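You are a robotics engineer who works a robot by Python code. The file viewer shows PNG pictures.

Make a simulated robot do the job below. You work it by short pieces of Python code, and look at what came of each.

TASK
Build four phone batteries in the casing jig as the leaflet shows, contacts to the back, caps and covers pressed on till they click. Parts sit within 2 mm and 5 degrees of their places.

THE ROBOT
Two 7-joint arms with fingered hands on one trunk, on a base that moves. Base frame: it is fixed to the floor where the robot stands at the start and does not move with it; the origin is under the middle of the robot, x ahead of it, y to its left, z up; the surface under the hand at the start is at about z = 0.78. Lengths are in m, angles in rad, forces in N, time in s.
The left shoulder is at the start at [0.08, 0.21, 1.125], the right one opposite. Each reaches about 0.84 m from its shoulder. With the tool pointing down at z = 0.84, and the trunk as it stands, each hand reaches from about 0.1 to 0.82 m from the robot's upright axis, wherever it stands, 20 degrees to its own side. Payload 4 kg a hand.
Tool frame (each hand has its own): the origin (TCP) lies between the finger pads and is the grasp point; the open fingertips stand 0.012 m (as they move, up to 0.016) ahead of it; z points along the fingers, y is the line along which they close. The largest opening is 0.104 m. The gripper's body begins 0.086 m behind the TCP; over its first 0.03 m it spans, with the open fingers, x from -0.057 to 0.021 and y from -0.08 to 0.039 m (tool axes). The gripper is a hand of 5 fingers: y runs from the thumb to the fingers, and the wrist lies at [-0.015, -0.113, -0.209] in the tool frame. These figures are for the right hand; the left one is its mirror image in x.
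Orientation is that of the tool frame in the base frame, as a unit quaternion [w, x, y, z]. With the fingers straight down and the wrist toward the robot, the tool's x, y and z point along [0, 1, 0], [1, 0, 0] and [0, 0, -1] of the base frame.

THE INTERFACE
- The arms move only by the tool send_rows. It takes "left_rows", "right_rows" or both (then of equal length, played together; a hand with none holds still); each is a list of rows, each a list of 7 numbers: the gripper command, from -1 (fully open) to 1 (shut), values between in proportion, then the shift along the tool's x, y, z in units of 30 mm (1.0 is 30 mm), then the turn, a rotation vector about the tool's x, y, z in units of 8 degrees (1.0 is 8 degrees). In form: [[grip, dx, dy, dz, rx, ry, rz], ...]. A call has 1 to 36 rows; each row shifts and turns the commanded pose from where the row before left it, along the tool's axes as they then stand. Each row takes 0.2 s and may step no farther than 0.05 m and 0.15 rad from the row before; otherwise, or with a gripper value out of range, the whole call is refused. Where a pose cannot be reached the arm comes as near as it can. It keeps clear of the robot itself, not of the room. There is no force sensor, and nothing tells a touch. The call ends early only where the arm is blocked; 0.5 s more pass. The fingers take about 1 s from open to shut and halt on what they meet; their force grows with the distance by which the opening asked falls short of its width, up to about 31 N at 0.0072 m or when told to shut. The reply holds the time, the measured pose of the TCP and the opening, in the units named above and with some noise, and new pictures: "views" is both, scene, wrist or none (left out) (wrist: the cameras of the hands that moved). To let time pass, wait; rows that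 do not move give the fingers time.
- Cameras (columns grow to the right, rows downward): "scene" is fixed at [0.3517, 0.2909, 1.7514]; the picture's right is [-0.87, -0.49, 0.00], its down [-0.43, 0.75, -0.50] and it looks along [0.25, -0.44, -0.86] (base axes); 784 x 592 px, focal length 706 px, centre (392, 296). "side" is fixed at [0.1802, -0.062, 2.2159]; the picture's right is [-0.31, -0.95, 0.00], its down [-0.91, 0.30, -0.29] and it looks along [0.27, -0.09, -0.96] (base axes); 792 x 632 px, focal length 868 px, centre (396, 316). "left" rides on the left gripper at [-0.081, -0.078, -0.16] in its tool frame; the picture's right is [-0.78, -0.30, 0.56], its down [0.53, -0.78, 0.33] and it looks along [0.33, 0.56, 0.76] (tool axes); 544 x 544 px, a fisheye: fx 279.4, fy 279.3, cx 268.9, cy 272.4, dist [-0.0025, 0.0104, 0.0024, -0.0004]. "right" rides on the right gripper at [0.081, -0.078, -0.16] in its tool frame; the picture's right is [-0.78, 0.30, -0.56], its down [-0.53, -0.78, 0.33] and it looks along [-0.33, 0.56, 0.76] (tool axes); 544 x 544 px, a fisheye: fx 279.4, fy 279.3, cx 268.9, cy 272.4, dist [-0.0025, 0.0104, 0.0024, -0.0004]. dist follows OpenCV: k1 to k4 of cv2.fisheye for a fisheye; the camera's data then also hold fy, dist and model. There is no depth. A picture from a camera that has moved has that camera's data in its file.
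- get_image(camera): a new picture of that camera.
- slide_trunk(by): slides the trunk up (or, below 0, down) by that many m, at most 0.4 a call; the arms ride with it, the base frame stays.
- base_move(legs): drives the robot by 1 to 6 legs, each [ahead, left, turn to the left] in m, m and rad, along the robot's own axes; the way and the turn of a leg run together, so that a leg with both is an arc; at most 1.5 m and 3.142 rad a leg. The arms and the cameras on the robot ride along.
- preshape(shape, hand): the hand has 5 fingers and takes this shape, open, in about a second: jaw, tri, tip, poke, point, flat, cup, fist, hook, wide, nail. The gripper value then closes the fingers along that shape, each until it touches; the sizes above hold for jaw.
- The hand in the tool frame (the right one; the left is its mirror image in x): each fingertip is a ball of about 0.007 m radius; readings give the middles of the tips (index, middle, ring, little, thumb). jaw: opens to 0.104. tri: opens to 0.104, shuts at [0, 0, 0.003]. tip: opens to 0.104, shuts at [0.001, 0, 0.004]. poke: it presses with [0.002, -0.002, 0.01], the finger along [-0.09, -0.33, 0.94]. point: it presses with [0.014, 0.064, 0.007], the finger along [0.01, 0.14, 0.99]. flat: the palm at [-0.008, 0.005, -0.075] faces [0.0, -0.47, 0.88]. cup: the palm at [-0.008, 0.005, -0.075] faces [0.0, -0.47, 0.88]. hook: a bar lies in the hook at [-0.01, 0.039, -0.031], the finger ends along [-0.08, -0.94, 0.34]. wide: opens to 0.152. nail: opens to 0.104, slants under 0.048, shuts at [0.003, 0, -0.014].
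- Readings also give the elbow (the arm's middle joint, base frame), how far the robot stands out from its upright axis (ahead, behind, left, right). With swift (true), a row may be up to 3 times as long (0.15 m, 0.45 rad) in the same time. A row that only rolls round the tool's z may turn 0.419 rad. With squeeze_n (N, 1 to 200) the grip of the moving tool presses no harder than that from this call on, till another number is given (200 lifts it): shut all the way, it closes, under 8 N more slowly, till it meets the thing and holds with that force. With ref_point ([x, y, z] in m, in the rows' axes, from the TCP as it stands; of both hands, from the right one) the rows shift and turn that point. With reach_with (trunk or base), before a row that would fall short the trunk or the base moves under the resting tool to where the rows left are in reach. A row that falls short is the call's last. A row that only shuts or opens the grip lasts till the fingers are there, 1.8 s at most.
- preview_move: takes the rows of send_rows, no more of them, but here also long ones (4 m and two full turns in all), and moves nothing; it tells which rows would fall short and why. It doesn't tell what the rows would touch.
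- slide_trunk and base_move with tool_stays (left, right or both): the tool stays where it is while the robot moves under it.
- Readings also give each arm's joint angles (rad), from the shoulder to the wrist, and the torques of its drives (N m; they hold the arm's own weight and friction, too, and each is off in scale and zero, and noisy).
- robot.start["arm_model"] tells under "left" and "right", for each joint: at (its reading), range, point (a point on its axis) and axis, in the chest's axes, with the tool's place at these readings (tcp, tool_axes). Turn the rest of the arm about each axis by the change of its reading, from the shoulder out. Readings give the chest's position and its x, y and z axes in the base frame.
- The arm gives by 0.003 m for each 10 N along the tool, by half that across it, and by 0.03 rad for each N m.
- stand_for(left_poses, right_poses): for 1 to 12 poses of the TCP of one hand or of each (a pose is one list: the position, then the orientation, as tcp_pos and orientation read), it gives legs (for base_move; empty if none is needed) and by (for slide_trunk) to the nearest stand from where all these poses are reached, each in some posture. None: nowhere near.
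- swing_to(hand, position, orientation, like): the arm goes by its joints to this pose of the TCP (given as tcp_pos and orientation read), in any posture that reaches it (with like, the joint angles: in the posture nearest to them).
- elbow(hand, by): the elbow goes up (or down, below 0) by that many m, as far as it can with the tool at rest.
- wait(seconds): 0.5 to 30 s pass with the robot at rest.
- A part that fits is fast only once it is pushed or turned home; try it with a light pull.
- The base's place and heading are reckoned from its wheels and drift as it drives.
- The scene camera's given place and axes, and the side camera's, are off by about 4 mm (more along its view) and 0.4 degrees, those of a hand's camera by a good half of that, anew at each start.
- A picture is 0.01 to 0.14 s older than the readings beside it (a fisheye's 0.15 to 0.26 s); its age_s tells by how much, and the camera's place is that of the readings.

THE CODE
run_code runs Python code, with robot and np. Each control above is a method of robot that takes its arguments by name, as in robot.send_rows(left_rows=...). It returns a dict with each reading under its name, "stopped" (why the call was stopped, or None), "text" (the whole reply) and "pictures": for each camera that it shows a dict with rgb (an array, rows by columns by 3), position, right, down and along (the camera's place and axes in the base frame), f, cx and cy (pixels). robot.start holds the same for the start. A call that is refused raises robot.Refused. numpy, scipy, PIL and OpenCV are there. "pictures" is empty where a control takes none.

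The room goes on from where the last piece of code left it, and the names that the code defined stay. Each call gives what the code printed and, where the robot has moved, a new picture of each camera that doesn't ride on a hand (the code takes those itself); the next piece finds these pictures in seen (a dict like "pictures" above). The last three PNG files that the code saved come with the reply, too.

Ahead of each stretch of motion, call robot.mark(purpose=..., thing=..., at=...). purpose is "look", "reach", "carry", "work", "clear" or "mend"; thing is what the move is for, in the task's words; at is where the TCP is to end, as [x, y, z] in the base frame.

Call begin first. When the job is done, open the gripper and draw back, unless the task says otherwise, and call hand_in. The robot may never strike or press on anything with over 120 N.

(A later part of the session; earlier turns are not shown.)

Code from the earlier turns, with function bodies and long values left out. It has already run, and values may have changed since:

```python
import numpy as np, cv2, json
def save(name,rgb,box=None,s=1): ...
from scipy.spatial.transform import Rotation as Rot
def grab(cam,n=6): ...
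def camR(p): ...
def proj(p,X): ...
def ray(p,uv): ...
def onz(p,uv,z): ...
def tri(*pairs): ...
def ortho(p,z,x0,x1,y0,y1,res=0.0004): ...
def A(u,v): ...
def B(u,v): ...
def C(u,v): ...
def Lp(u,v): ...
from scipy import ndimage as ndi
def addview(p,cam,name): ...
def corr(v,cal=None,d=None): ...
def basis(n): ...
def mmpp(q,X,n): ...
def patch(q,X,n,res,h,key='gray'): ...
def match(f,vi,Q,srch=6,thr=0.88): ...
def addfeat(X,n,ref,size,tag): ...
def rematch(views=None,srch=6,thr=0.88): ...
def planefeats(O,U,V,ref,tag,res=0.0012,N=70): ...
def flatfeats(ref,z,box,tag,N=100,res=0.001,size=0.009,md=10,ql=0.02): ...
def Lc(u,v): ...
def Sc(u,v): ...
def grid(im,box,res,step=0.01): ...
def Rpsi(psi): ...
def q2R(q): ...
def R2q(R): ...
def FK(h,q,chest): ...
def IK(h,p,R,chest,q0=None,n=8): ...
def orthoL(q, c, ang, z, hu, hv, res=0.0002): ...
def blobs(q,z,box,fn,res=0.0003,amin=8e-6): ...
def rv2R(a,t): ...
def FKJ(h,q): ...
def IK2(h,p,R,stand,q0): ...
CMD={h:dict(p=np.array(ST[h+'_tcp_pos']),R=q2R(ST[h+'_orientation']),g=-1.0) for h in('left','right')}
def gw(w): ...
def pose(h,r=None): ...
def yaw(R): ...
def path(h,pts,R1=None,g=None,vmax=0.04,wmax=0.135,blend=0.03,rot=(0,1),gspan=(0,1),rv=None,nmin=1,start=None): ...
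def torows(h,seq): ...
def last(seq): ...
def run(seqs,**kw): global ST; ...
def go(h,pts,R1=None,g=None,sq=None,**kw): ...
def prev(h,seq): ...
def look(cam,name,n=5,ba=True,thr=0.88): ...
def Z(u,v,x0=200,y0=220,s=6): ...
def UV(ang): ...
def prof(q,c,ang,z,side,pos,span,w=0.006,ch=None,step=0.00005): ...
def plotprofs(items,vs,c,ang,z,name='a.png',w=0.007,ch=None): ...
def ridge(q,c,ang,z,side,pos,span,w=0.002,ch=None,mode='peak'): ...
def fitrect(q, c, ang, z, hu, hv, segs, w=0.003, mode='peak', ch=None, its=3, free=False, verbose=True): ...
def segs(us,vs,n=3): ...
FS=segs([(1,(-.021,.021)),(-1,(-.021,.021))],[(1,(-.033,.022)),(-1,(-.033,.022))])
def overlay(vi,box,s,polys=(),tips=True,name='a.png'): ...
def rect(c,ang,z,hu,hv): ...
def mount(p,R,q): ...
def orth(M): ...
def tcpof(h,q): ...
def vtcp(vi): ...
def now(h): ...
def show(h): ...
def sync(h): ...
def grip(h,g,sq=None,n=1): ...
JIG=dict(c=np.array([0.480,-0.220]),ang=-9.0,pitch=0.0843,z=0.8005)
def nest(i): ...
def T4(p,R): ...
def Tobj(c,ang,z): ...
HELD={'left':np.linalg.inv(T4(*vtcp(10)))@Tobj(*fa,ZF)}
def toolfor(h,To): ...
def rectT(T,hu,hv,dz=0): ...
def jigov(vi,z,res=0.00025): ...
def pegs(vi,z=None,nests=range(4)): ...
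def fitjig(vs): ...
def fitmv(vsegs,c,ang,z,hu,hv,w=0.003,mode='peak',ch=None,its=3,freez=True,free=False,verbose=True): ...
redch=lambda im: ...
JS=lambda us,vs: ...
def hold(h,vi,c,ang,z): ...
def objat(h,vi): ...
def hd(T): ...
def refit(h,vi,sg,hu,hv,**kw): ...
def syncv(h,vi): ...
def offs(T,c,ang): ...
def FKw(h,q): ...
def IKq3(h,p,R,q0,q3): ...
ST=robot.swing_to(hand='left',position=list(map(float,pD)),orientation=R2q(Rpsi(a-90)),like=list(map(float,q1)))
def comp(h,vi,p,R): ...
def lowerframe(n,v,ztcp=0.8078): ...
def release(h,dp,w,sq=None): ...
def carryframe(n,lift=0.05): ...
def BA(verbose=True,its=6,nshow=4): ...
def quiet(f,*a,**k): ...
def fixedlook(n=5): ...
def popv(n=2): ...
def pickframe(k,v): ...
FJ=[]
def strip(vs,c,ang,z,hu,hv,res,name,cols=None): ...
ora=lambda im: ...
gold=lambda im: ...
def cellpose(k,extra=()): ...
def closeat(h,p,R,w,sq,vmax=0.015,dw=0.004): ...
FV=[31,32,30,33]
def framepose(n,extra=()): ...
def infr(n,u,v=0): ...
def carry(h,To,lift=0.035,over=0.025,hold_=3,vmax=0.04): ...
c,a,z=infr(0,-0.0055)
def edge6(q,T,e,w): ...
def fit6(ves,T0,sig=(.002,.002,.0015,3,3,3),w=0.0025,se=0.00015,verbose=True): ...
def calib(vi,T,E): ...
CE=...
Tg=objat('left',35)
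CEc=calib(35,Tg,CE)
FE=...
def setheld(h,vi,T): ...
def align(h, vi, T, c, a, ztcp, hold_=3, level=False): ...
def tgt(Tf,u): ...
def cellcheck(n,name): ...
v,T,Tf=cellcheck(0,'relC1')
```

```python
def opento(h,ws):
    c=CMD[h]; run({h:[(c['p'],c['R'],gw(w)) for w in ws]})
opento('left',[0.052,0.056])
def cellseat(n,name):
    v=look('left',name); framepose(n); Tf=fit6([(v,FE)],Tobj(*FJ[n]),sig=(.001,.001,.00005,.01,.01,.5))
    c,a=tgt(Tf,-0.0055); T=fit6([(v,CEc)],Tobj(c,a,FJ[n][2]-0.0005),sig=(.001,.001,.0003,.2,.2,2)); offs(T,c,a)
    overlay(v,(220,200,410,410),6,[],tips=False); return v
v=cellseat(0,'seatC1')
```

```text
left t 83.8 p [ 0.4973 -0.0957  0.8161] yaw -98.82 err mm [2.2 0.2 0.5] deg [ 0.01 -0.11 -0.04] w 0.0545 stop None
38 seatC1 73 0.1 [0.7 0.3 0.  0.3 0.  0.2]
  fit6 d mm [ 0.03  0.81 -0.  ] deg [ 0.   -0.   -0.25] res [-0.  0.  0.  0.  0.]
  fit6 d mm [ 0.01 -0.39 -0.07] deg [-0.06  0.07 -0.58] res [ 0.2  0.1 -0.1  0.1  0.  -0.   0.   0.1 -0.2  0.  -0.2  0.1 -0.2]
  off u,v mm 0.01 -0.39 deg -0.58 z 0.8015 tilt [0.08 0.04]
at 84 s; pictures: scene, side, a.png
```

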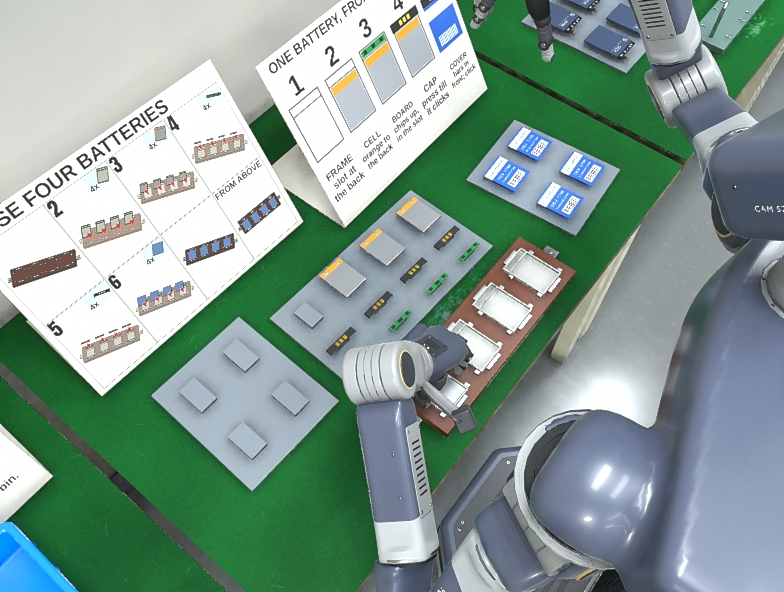

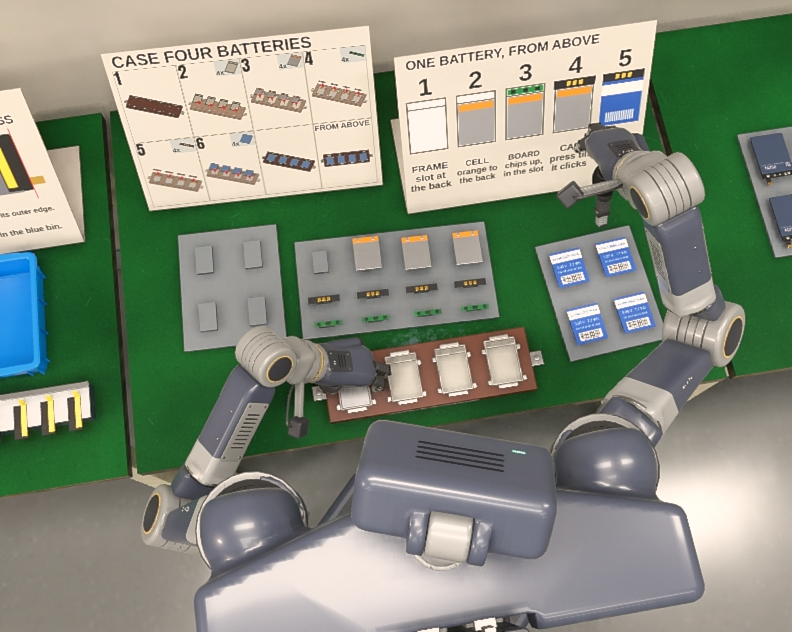

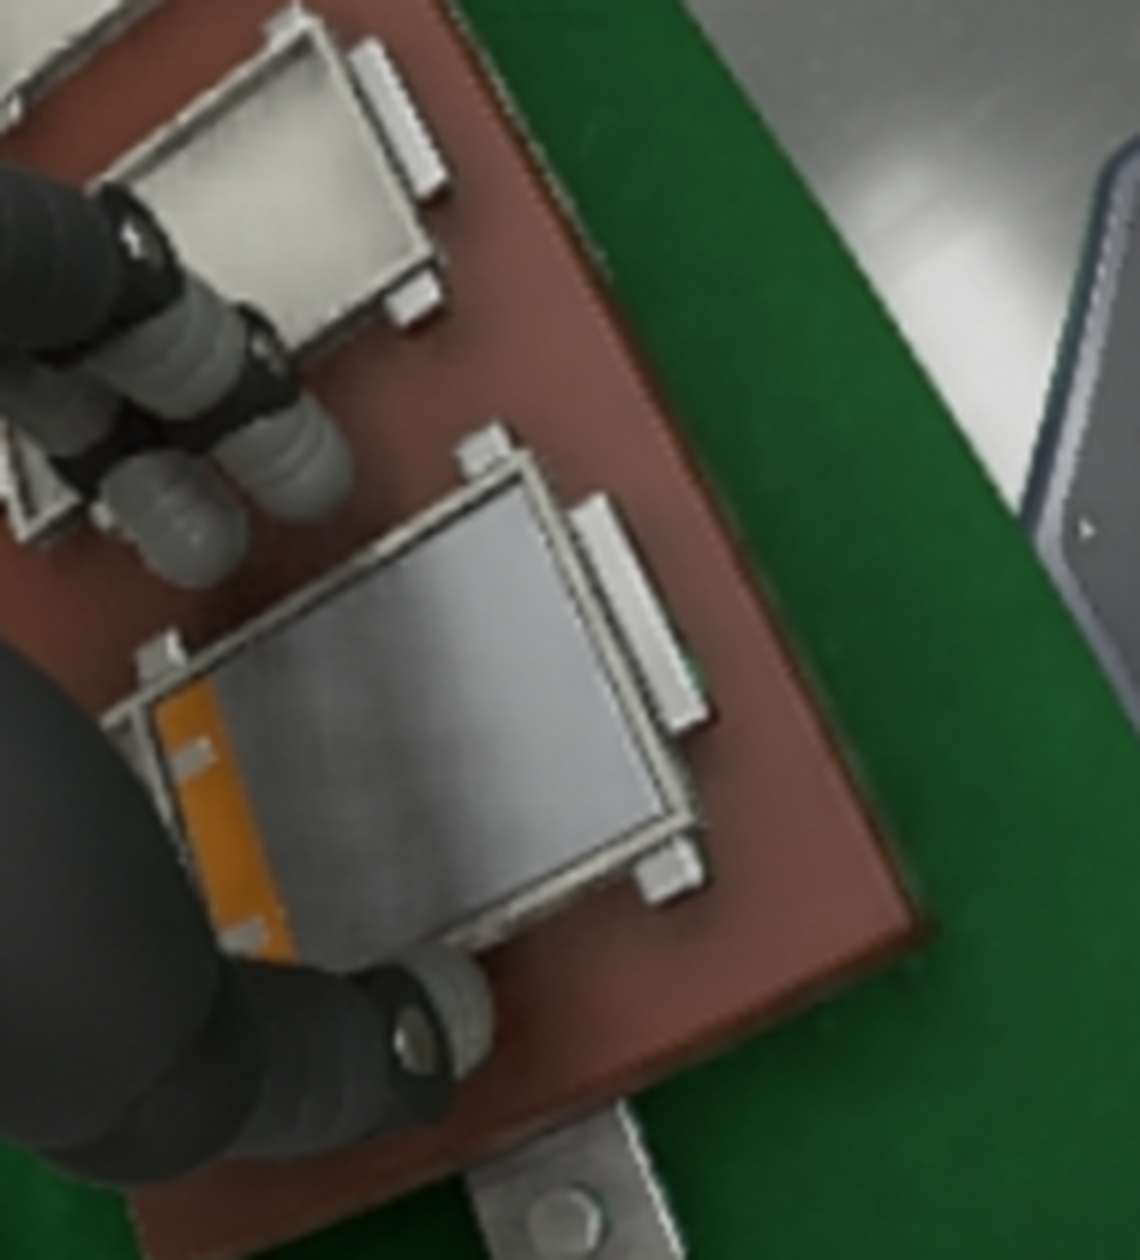

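```python
def travel(h,p,R,w,lift=0.03,over=0.03,hold_=3,gspan=(.2,.8)):
    p0=CMD[h]['p']; seq=path(h,[p0+[0,0,lift],p+[0,0,over],p+[0,0,.002]],R,gw(w),blend=0.02,rot=(.1,.85),gspan=gspan)
    run({h:seq+[(p,R,gw(w))]*(1+hold_)})
def fetchcell(k):
    global CEc
    c,a,z=cellpose(k); a=-11.7; p=np.r_[c+0.001*UV(a)[0][:2],z+0.0012]; R=Rpsi(a-90)
    robot.mark(purpose="reach",thing="cell %d"%(k+1),at=list(map(float,p)))
    travel('left',p+[0,0,0.012],R,0.058,over=0.022)
    v=look('left','preCell'); c,a2,z=cellpose(k); p=np.r_[c+0.001*UV(a)[0][:2],z+0.0012]; print('  err',((vtcp(v)[0]-CMD['left']['p'])*1e3).round(1))
    p,_=comp('left',v,p,R); closeat('left',p,R,0.056,6,vmax=0.008)
    v=look('left','gripCell'); c,a2,z=cellpose(k)
    T=fit6([(v,CEc)],Tobj(c,a,z),sig=(.002,.002,.0001,.1,.1,2)); setheld('left',v,T); print(HELD['left'][:3,3].round(4))
    assert 0.040<ST['left_gripper_width']<0.047 and HELD['left'][2,3]<0.0026
def bringcell(n):
    framepose(n); c,a,z=infr(n,-0.0055)
    robot.mark(purpose="carry",thing="cell into frame %d"%(n+1),at=[float(c[0]),float(c[1]),0.8157])
    carry('left',Tobj(c-[0.001,0.001],a,z+0.0175-HELD['left'][2,3])); print(ST['left_elbow'])
    assert 0.040<ST['left_gripper_width']<0.047
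    v,T,Tf=cellcheck(n,'hovC')
    align('left',v,T,*tgt(Tf,-0.0055),FJ[n][2]+0.0138)
    return cellcheck(n,'relC')
fetchcell(1); v,T,Tf=bringcell(1)
```

```text
left t 86.8 p [ 0.7217 -0.1908  0.8104] yaw -101.98 err mm [ 2.4 -0.5 -1.9] deg [ 0.03 -0.02 -0.28] w 0.0573 stop None
39 preCell 90 0.11 [ 0.3  0.8 -0.9  0.6 -0.1 -1.6]
  err [ 1.4  0.7 -1.1]
left t 88.9 p [ 0.7193 -0.19    0.7983] yaw -101.93 err mm [ 1.5  1.1 -2.6] deg [ 0.09  0.06 -0.23] w 0.0437 stop None
40 gripCell 88 0.08 [ 1.1 -0.9 -0.1 -0.7 -0.8 -0.2]
  fit6 d mm [-0.19  0.29 -0.01] deg [-0.01 -0.03 -0.41] res [ 0.1  0.  -0.2 -0.   0.   0.1  0.1  0.3 -0.1 -0.3 -0.  -0.2  0. ]
[-0.0015 -0.0008  0.0002]
left t 92.0 p [ 0.483  -0.1809  0.8217] yaw -99.15 err mm [0.6 0.5 2.2] deg [ 0.02 -0.19 -0.27] w 0.0418 stop None
[0.439, 0.1813, 0.884]
41 hovC 73 0.09 [-0.7  0.3 -2.2  0.7  0.3  0.8]
  fit6 d mm [ 0.41 -0.52 -0.64] deg [-0.8  -0.56  0.37] res [ 0.  -0.   0.   0.  -0.  -0.   0.   0.2 -0.  -0.1  0.1 -0.1 -0. ]
  fit6 d mm [-0.35 -0.13 -0.  ] deg [-0.   -0.    0.06] res [ 0.  -0.1 -0.  -0.  -0. ]
  off u,v mm 0.29 -0.82 deg 0.12 z 0.8197 tilt [-0.54  0.86]
  tcp [ 0.4829 -0.1807  0.8206] rim 0.802
left t 93.2 p [ 0.4825 -0.1807  0.8131] yaw -99.22 err mm [ 0.2 -0.2 -1.7] deg [ 0.02 -0.16 -0.22] w 0.0418 stop None
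42 relC 71 0.12 [-1.4 -1.3 -2.3 -1.  -0.7 -0.6]
  fit6 d mm [ 0.18 -0.14 -0.26] deg [-0.23 -0.3   0.09] res [-0.   0.   0.1 -0.   0.  -0.   0.   0.  -0.1 -0.1  0.1 -0.1  0.1]
  fit6 d mm [-0.31 -0.19 -0.  ] deg [-0.   -0.    0.05] res [ 0. -0. -0. -0. -0.]
  off u,v mm 0.46 -1.22 deg 0.21 z 0.8133 tilt [-0.85  1.15]
  tcp [ 0.4829 -0.181   0.8144] rim 0.802
at 93 s; pictures: scene, side, a.png
```

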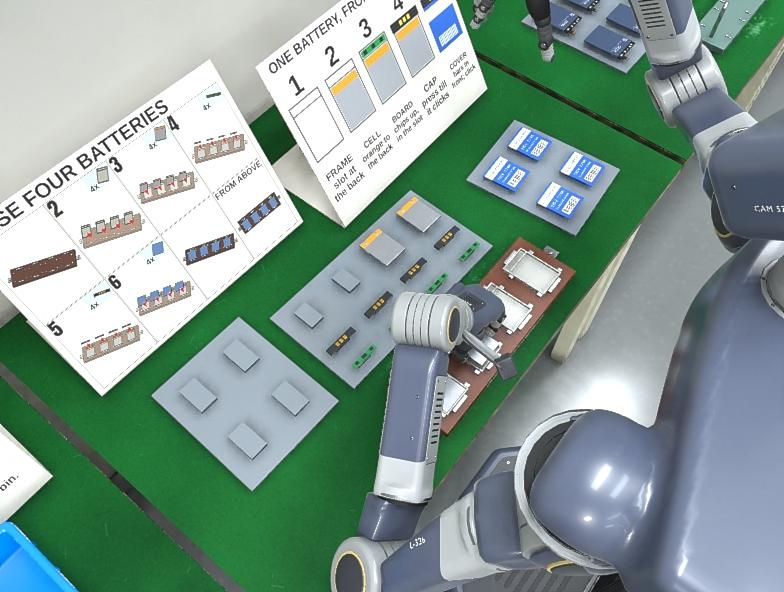

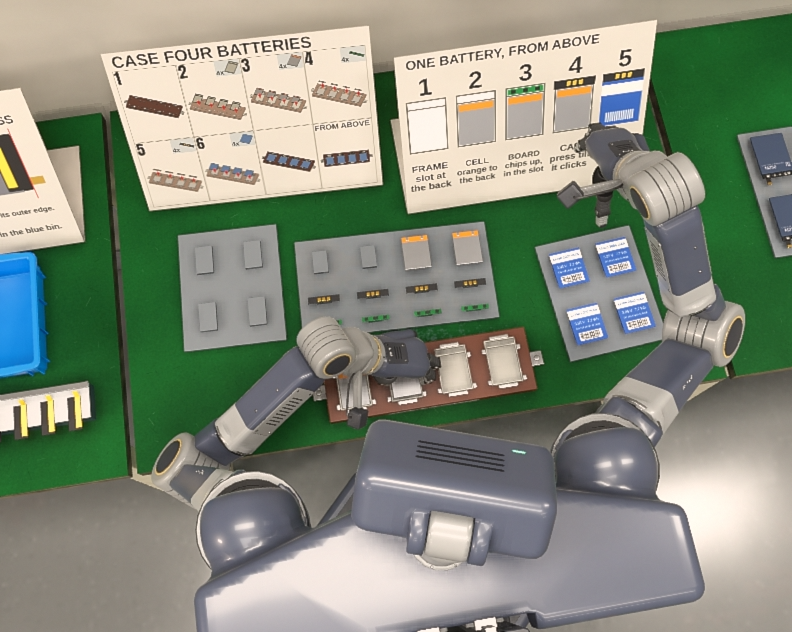

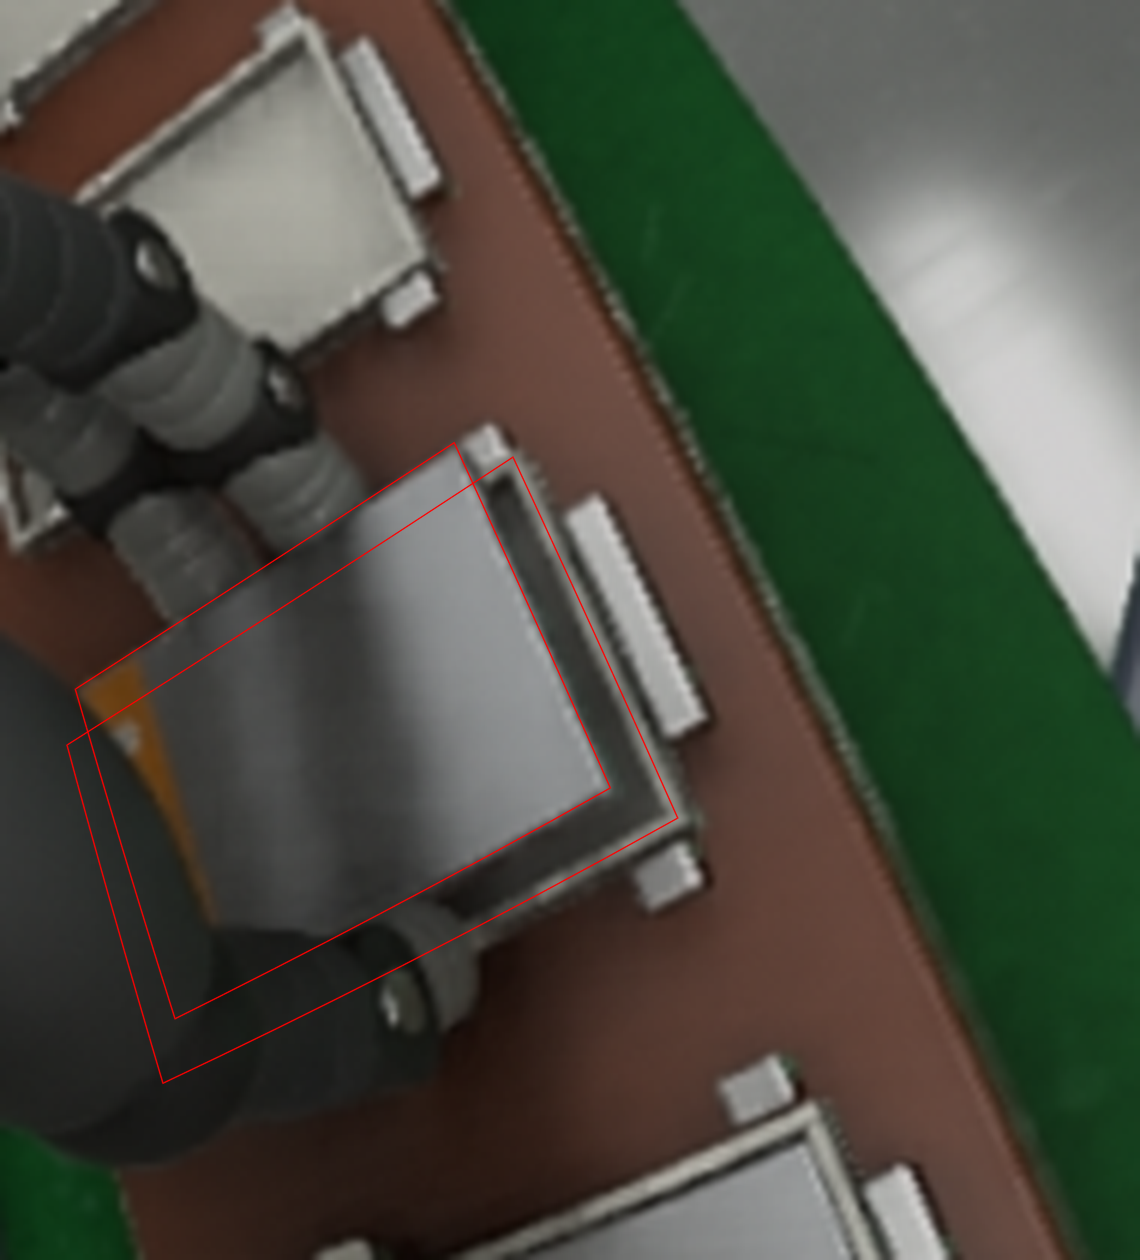

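```python
def nudge(h,du,dv,dz=0,dyaw=0,hold_=3,about=None):
    U,V=UV(JIG['ang']); c=CMD[h]; p=c['p']+du*U+dv*V+[0,0,dz]; R=rv2R([0,0,1],np.radians(dyaw))@c['R']
    run({h:[(p,R,c['g'])]*hold_})
def cellcheck(n,name,H0=None):
    v=look('left',name); T=fit6([(v,CEc)],T4(*vtcp(v))@(HG if H0 is None else H0),sig=(.0015,.0015,.0005,1.5,2,1)); setheld('left',v,T); framepose(n)
    Tf=fit6([(v,FE)],Tobj(*FJ[n]),sig=(.0004,.0004,.00005,.01,.01,.2)); offs(T,*tgt(Tf,-0.0055)); print('  tcp',vtcp(v)[0].round(4),'rim',round(FJ[n][2],4))
    overlay(v,(220,200,410,410),6,[rectT(T,.030,.023),rectT(Tf,.0375,.025)],tips=False)
    return v,T,Tf
c,a2,z=cellpose(1); HG=np.linalg.inv(T4(*vtcp(40)))@fit6([(40,CEc)],Tobj(c,-11.7,z),sig=(.002,.002,.0001,.1,.1,2))
T=fit6([(42,CEc)],T4(*vtcp(42))@HG,sig=(.0015,.0015,.0005,1.5,2,1)); offs(T,*tgt(Tf,-0.0055))
nudge('left',-0.0002,0.0009,0.0006)
v,T,Tf=cellcheck(1,'relC')
```

```text
fit6 d mm [-0.19  0.09  0.01] deg [-0.03 -0.05 -0.44] res [ 0.1 -0.  -0.3  0.   0.1  0.1  0.1  0.4 -0.  -0.3 -0.  -0.2  0.1]
  fit6 d mm [ 0.24 -0.3  -0.18] deg [-0.79 -0.57  0.42] res [-0.   0.   0.  -0.  -0.  -0.   0.   0.1 -0.1 -0.1  0.1 -0.1  0.1]
  off u,v mm 0.29 -1.01 deg 0.14 z 0.8137 tilt [-0.62  0.89]
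left t 94.0 p [ 0.4829 -0.1796  0.815 ] yaw -99.09 err mm [ 0.7 -0.1 -0.4] deg [ 0.01  0.07 -0.09] w 0.0418 stop None
43 relC 70 0.1 [-1.8 -2.6  1.6  0.7  0.   0.5]
  fit6 d mm [ 0.24 -0.3  -0.19] deg [-0.8  -0.54  0.45] res [-0.  -0.   0.   0.  -0.   0.   0.   0.1 -0.1 -0.1  0.1 -0.1  0.1]
  fit6 d mm [-0.32 -0.12 -0.  ] deg [-0.   -0.    0.05] res [ 0. -0. -0.  0. -0.]
  off u,v mm 0.29 0.37 deg 0.17 z 0.8137 tilt [-0.55  0.89]
  tcp [ 0.4831 -0.1796  0.8144] rim 0.8021
at 94 s; pictures: scene, side, a.png
```

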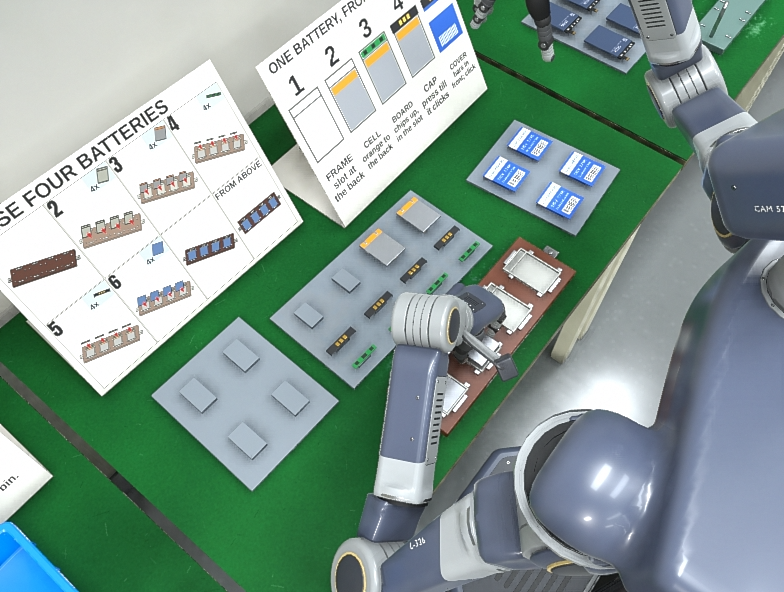

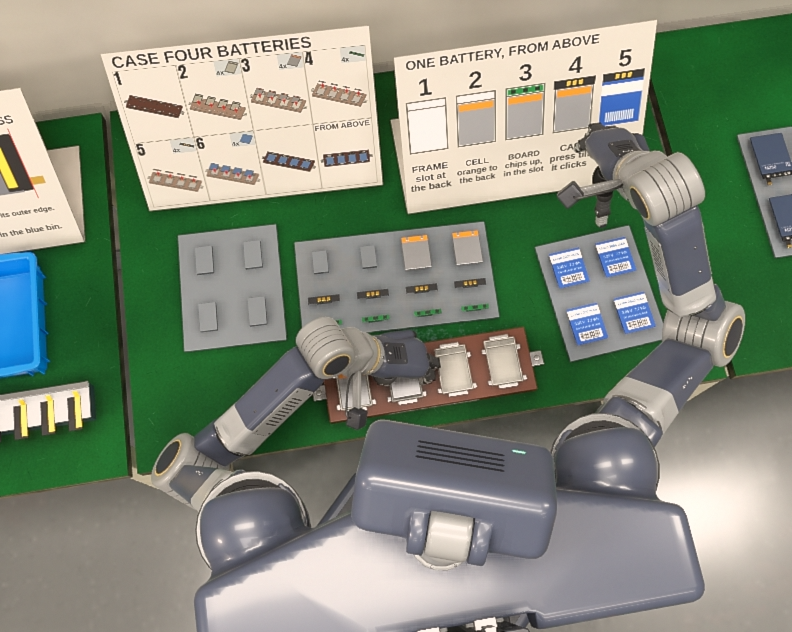

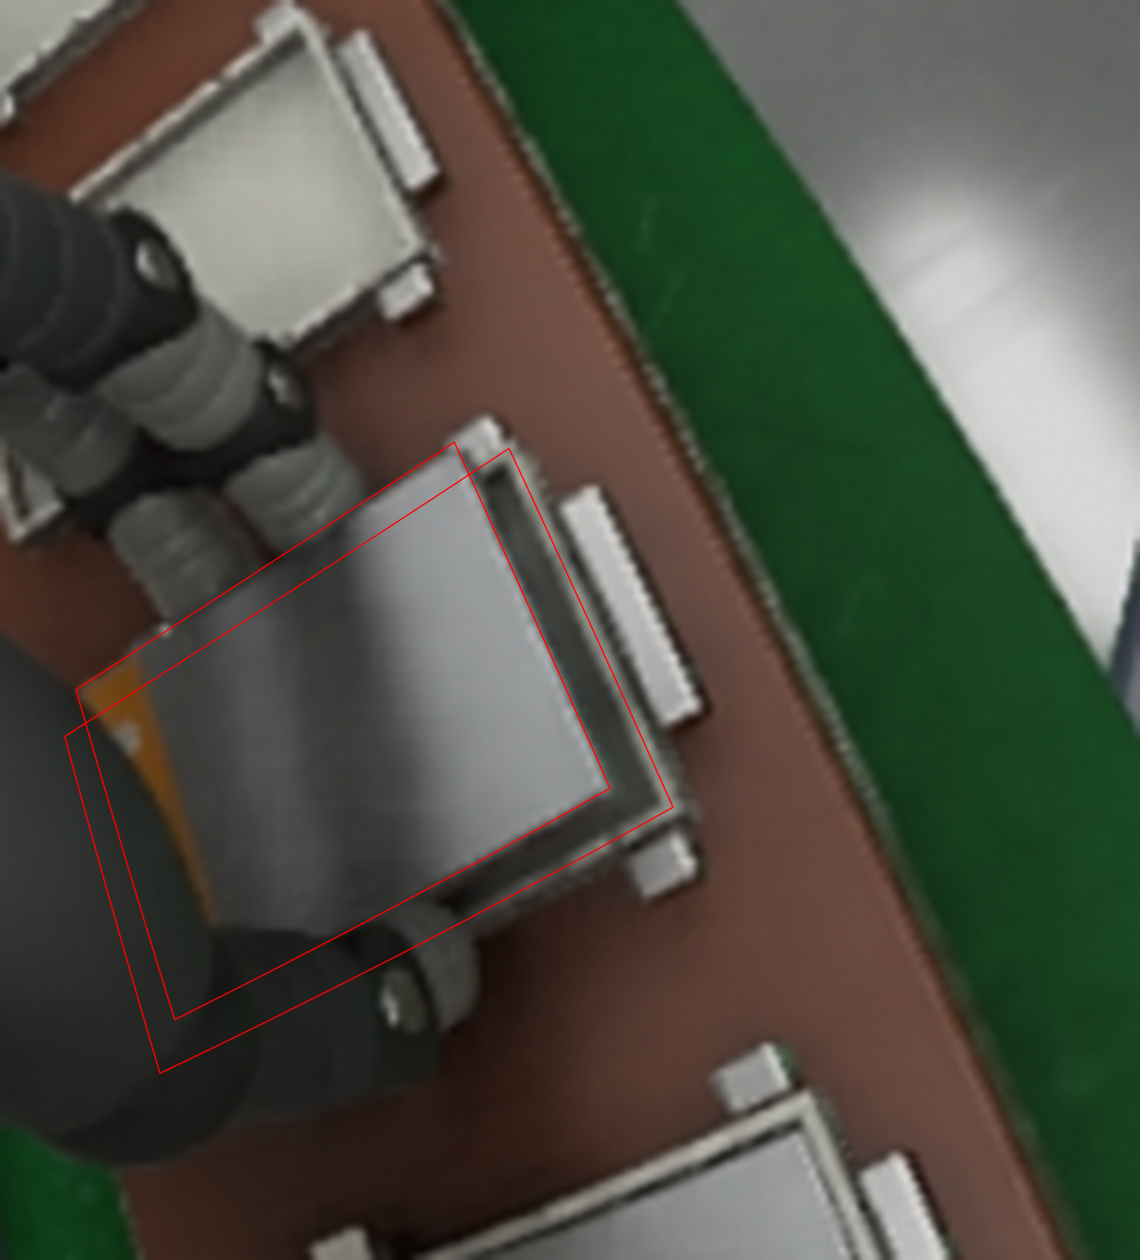

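```python
opento('left',[0.052,0.056]); v=cellseat(1,'seatC2')
```

```text
left t 95.7 p [ 0.4831 -0.1796  0.8151] yaw -99.08 err mm [ 0.9 -0.  -0.3] deg [ 0.03  0.03 -0.09] w 0.0549 stop None
44 seatC2 69 0.1 [-1.1 -2.2  1.2  0.7 -0.6  0.2]
  fit6 d mm [-0.45  0.68 -0.  ] deg [-0.   -0.   -0.07] res [-0. -0. -0.  0.  0.]
  fit6 d mm [ 0.25 -0.33  0.01] deg [-0.06 -0.06  0.06] res [ 0.1  0.1 -0.1  0.  -0.  -0.   0.1  0.2 -0.2 -0.  -0.  -0.1  0. ]
  off u,v mm 0.25 -0.33 deg 0.06 z 0.8016 tilt [-0.05  0.07]
at 96 s; pictures: scene, side, a.png
```

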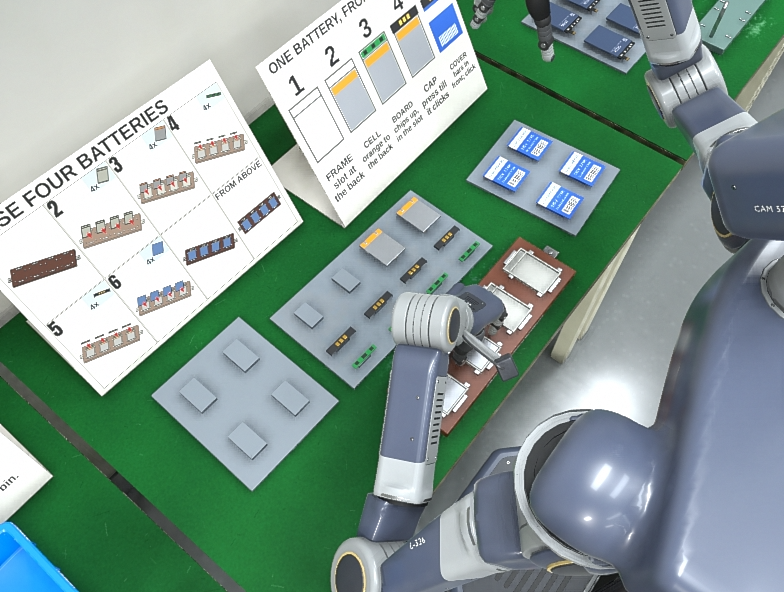

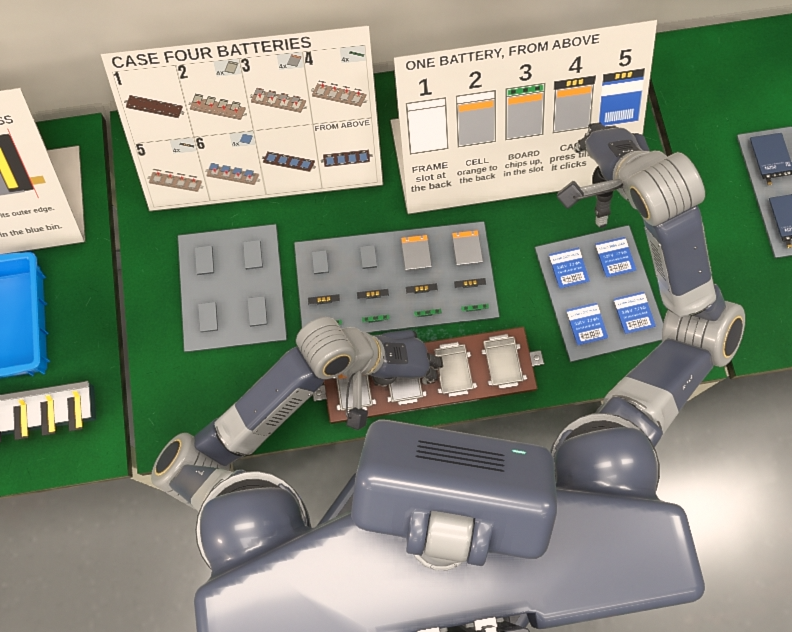

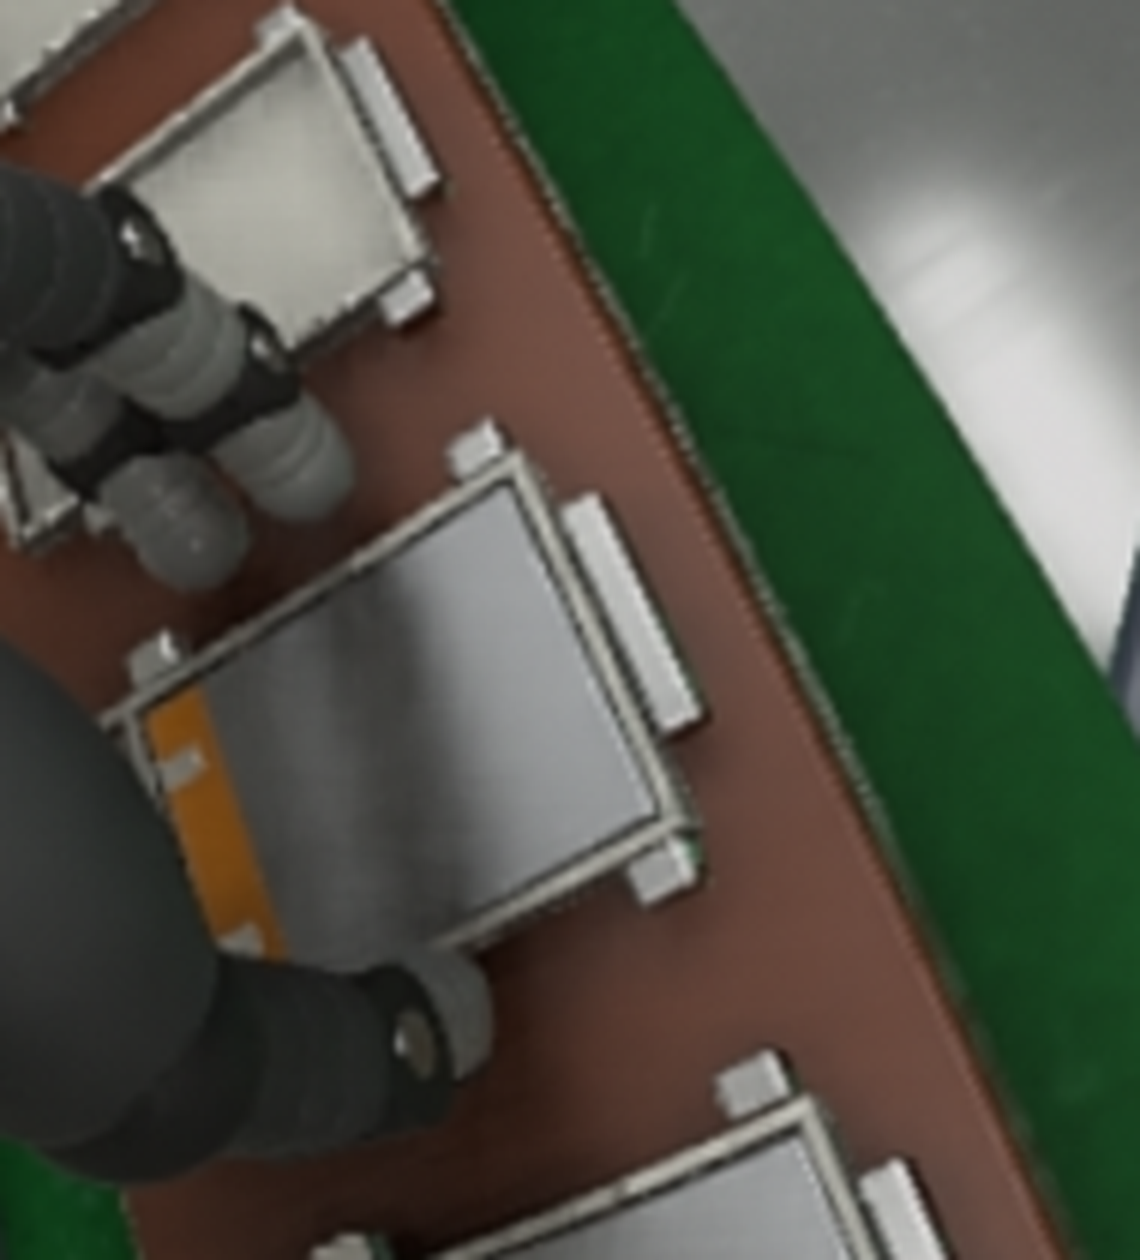

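```python
def bringcell(n):
    global HG
    HG=HELD['left'].copy()
    framepose(n); c,a,z=infr(n,-0.0055)
    robot.mark(purpose="carry",thing="cell into frame %d"%(n+1),at=[float(c[0]),float(c[1]),0.8157])
    carry('left',Tobj(c-[0.001,0.0005],a,z+0.017-HELD['left'][2,3])); print(ST['left_elbow'])
    assert 0.040<ST['left_gripper_width']<0.047
    v,T,Tf=cellcheck(n,'hovC')
    c,a=tgt(Tf,-0.0055); align('left',v,T,c-0.0002*UV(a)[1][:2],a,FJ[n][2]+0.0142)
    return cellcheck(n,'relC')
fetchcell(2); v,T,Tf=bringcell(2)
```

```text
left t 98.4 p [ 0.6943 -0.2713  0.8089] yaw -101.80 err mm [ 0.4  1.1 -2.1] deg [ 0.15  0.11 -0.1 ] w 0.0571 stop None
45 preCell 75 0.13 [ 0.7 -0.   0.3 -0.8 -0.1 -0.2]
  err [ 0.8  0.6 -1.5]
left t 100.5 p [ 0.6927 -0.2723  0.7995] yaw -101.81 err mm [-0.3  0.7 -1.1] deg [ 0.21  0.18 -0.11] w 0.0429 stop None
46 gripCell 72 0.11 [ 0.7 -1.9  0.4  0.2 -0.6  0.3]
  fit6 d mm [-0.03 -1.17  0.05] deg [-0.06 -0.05 -0.57] res [ 0.1 -0.1 -0.3  0.1  0.2 -0.  -0.1  0.7  0.  -0.4 -0.  -0.2  0.4]
[0.0003 0.0001 0.0015]
left t 103.6 p [ 0.4681 -0.2622  0.8164] yaw -98.39 err mm [ 0.6  0.9 -2.7] deg [ 0.1   0.13 -0.09] w 0.0412 stop None
[0.4882, 0.1237, 0.9045]
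47 hovC 51 0.13 [-0.5 -1.1  1.1 -1.   0.6  0.3]
  fit6 d mm [-0.15 -0.31 -0.18] deg [-1.66 -0.67  0.7 ] res [-0.1  0.   0.  -0.  -0.  -0.   0.1  0.2 -0.1 -0.2  0.1 -0.3  0.1]
  fit6 d mm [-0.15  0.32 -0.  ] deg [-0.   -0.   -0.02] res [ 0.  0. -0.  0.  0.]
  off u,v mm 1.08 -0.3 deg 0.68 z 0.815 tilt [-0.38  1.65]
  tcp [ 0.4695 -0.2625  0.8167] rim 0.8021
left t 104.7 p [ 0.4664 -0.2626  0.8192] yaw -98.97 err mm [-0.1  0.3  0.4] deg [0.09 0.14 0.01] w 0.0412 stop None
48 relC 48 0.13 [-2.1  0.2 -0.  -0.5  0.5  0.2]
  fit6 d mm [-0.15 -0.29 -0.19] deg [-1.54 -0.82  0.7 ] res [-0.   0.1 -0.  -0.   0.  -0.1  0.1  0.2 -0.1 -0.1  0.1 -0.3  0. ]
  fit6 d mm [-0.15  0.2  -0.  ] deg [-0.   -0.    0.01] res [ 0.  -0.1 -0.  -0.   0. ]
  off u,v mm -1.1 -0.24 deg 0.14 z 0.8174 tilt [-0.47  1.48]
  tcp [ 0.4673 -0.2622  0.8191] rim 0.8021
at 105 s; pictures: scene, side, a.png
```

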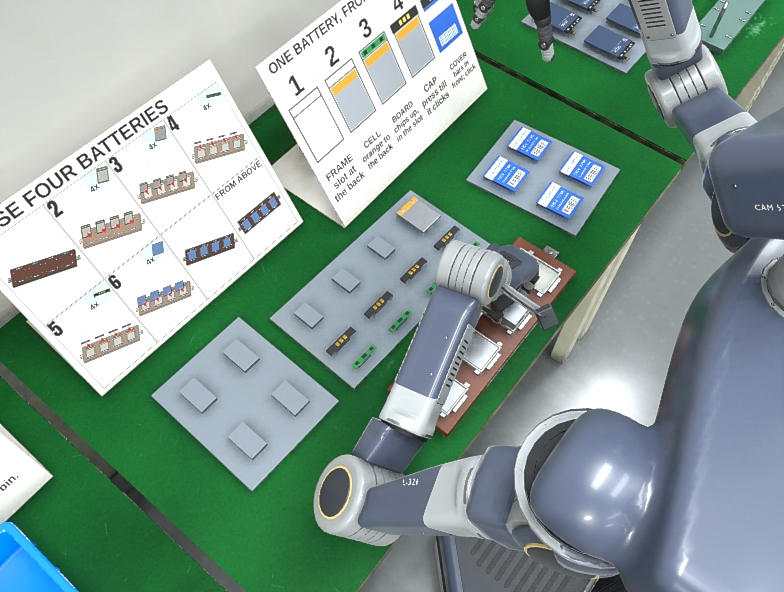

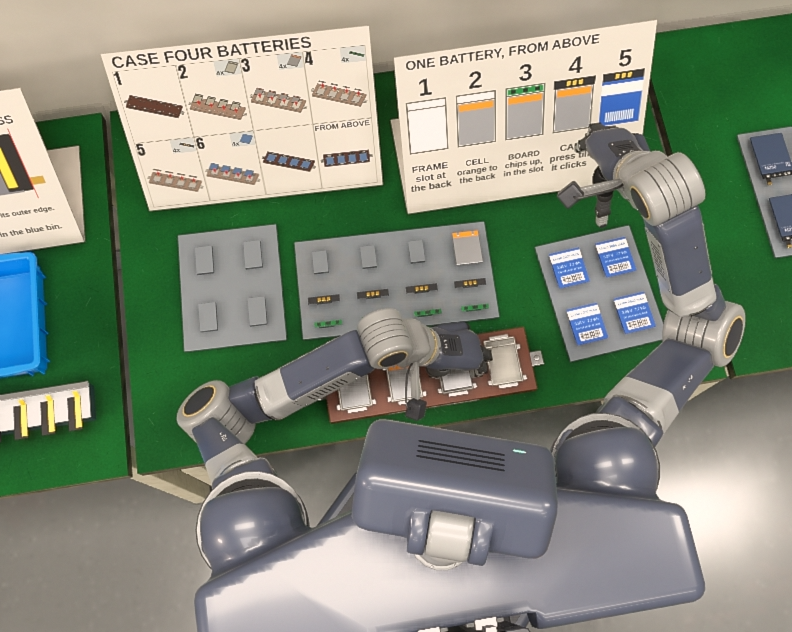

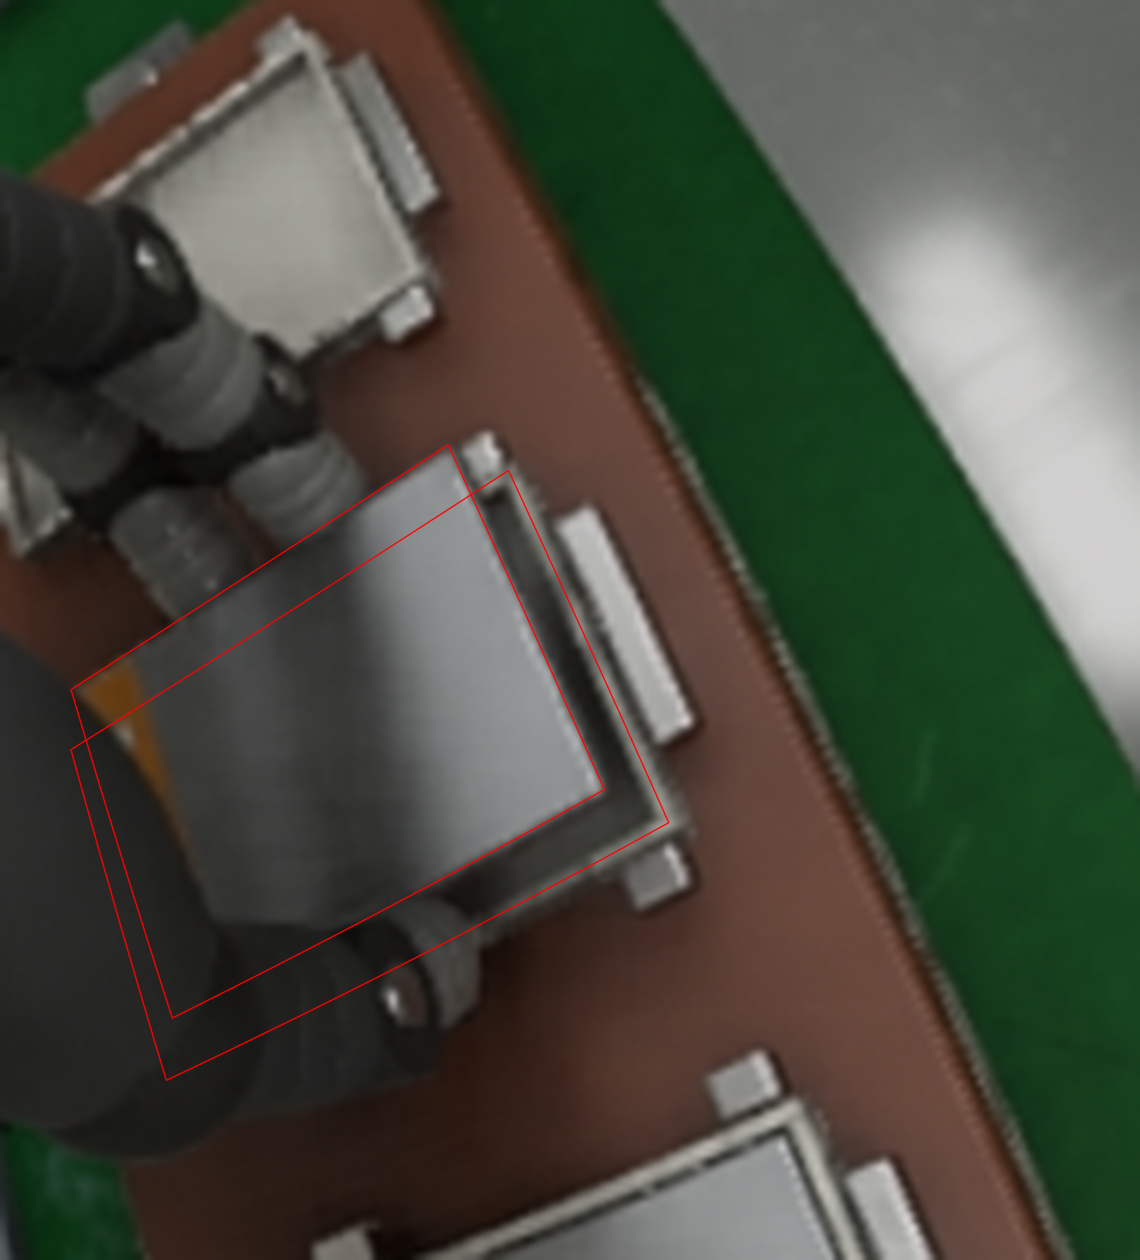

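```python
def uvoff(T,c,a):
    U,V=UV(a); d=T[:2,3]-c[:2]; return d@U[:2],d@V[:2],(hd(T)-a+180)%360-180
nudge('left',0.0011,0.0001,-0.0027,hold_=4)
v,T,Tf=cellcheck(2,'relC'); du,dv,da=uvoff(T,*tgt(Tf,-0.0055))
if abs(du)<0.0006 and -0.0007<dv<0.0005 and abs(da)<0.5:
    opento('left',[0.052,0.056]); v=cellseat(2,'seatC3')
```

```text
left t 105.6 p [ 0.4689 -0.2623  0.8166] yaw -98.89 err mm [1.3 0.7 0.5] deg [0.09 0.16 0.09] w 0.0412 stop None
49 relC 49 0.14 [-1.3  0.3  0.7  0.5  0.2  0.1]
  fit6 d mm [-0.14 -0.3  -0.19] deg [-1.63 -0.84  0.71] res [-0.   0.   0.1 -0.   0.  -0.   0.1  0.2 -0.2 -0.3  0.1 -0.3  0.1]
  fit6 d mm [-0.14  0.37 -0.  ] deg [-0.   -0.   -0.05] res [-0. -0. -0.  0.  0.]
  off u,v mm 0.33 0.3 deg 0.24 z 0.8144 tilt [-0.46  1.58]
  tcp [ 0.4688 -0.2618  0.8161] rim 0.8021
left t 107.1 p [ 0.4688 -0.2623  0.8168] yaw -98.90 err mm [1.2 0.7 0.7] deg [0.08 0.16 0.08] w 0.0565 stop None
50 seatC3 47 0.11 [-0.9  0.3  1.3  0.5  0.2  0.3]
  fit6 d mm [0.13 0.1  0.  ] deg [-0.   0.   0.1] res [ 0.  0. -0.  0. -0.]
  fit6 d mm [ 0.42 -0.53  0.03] deg [-0.01 -0.02 -0.08] res [ 0.1  0.  -0.1 -0.  -0.  -0.1  0.1  0.2 -0.2  0.2 -0.2  0.1 -0.2]
  off u,v mm 0.42 -0.53 deg -0.08 z 0.8016 tilt [-0.01  0.02]
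at 107 s; pictures: scene, side, a.png
```

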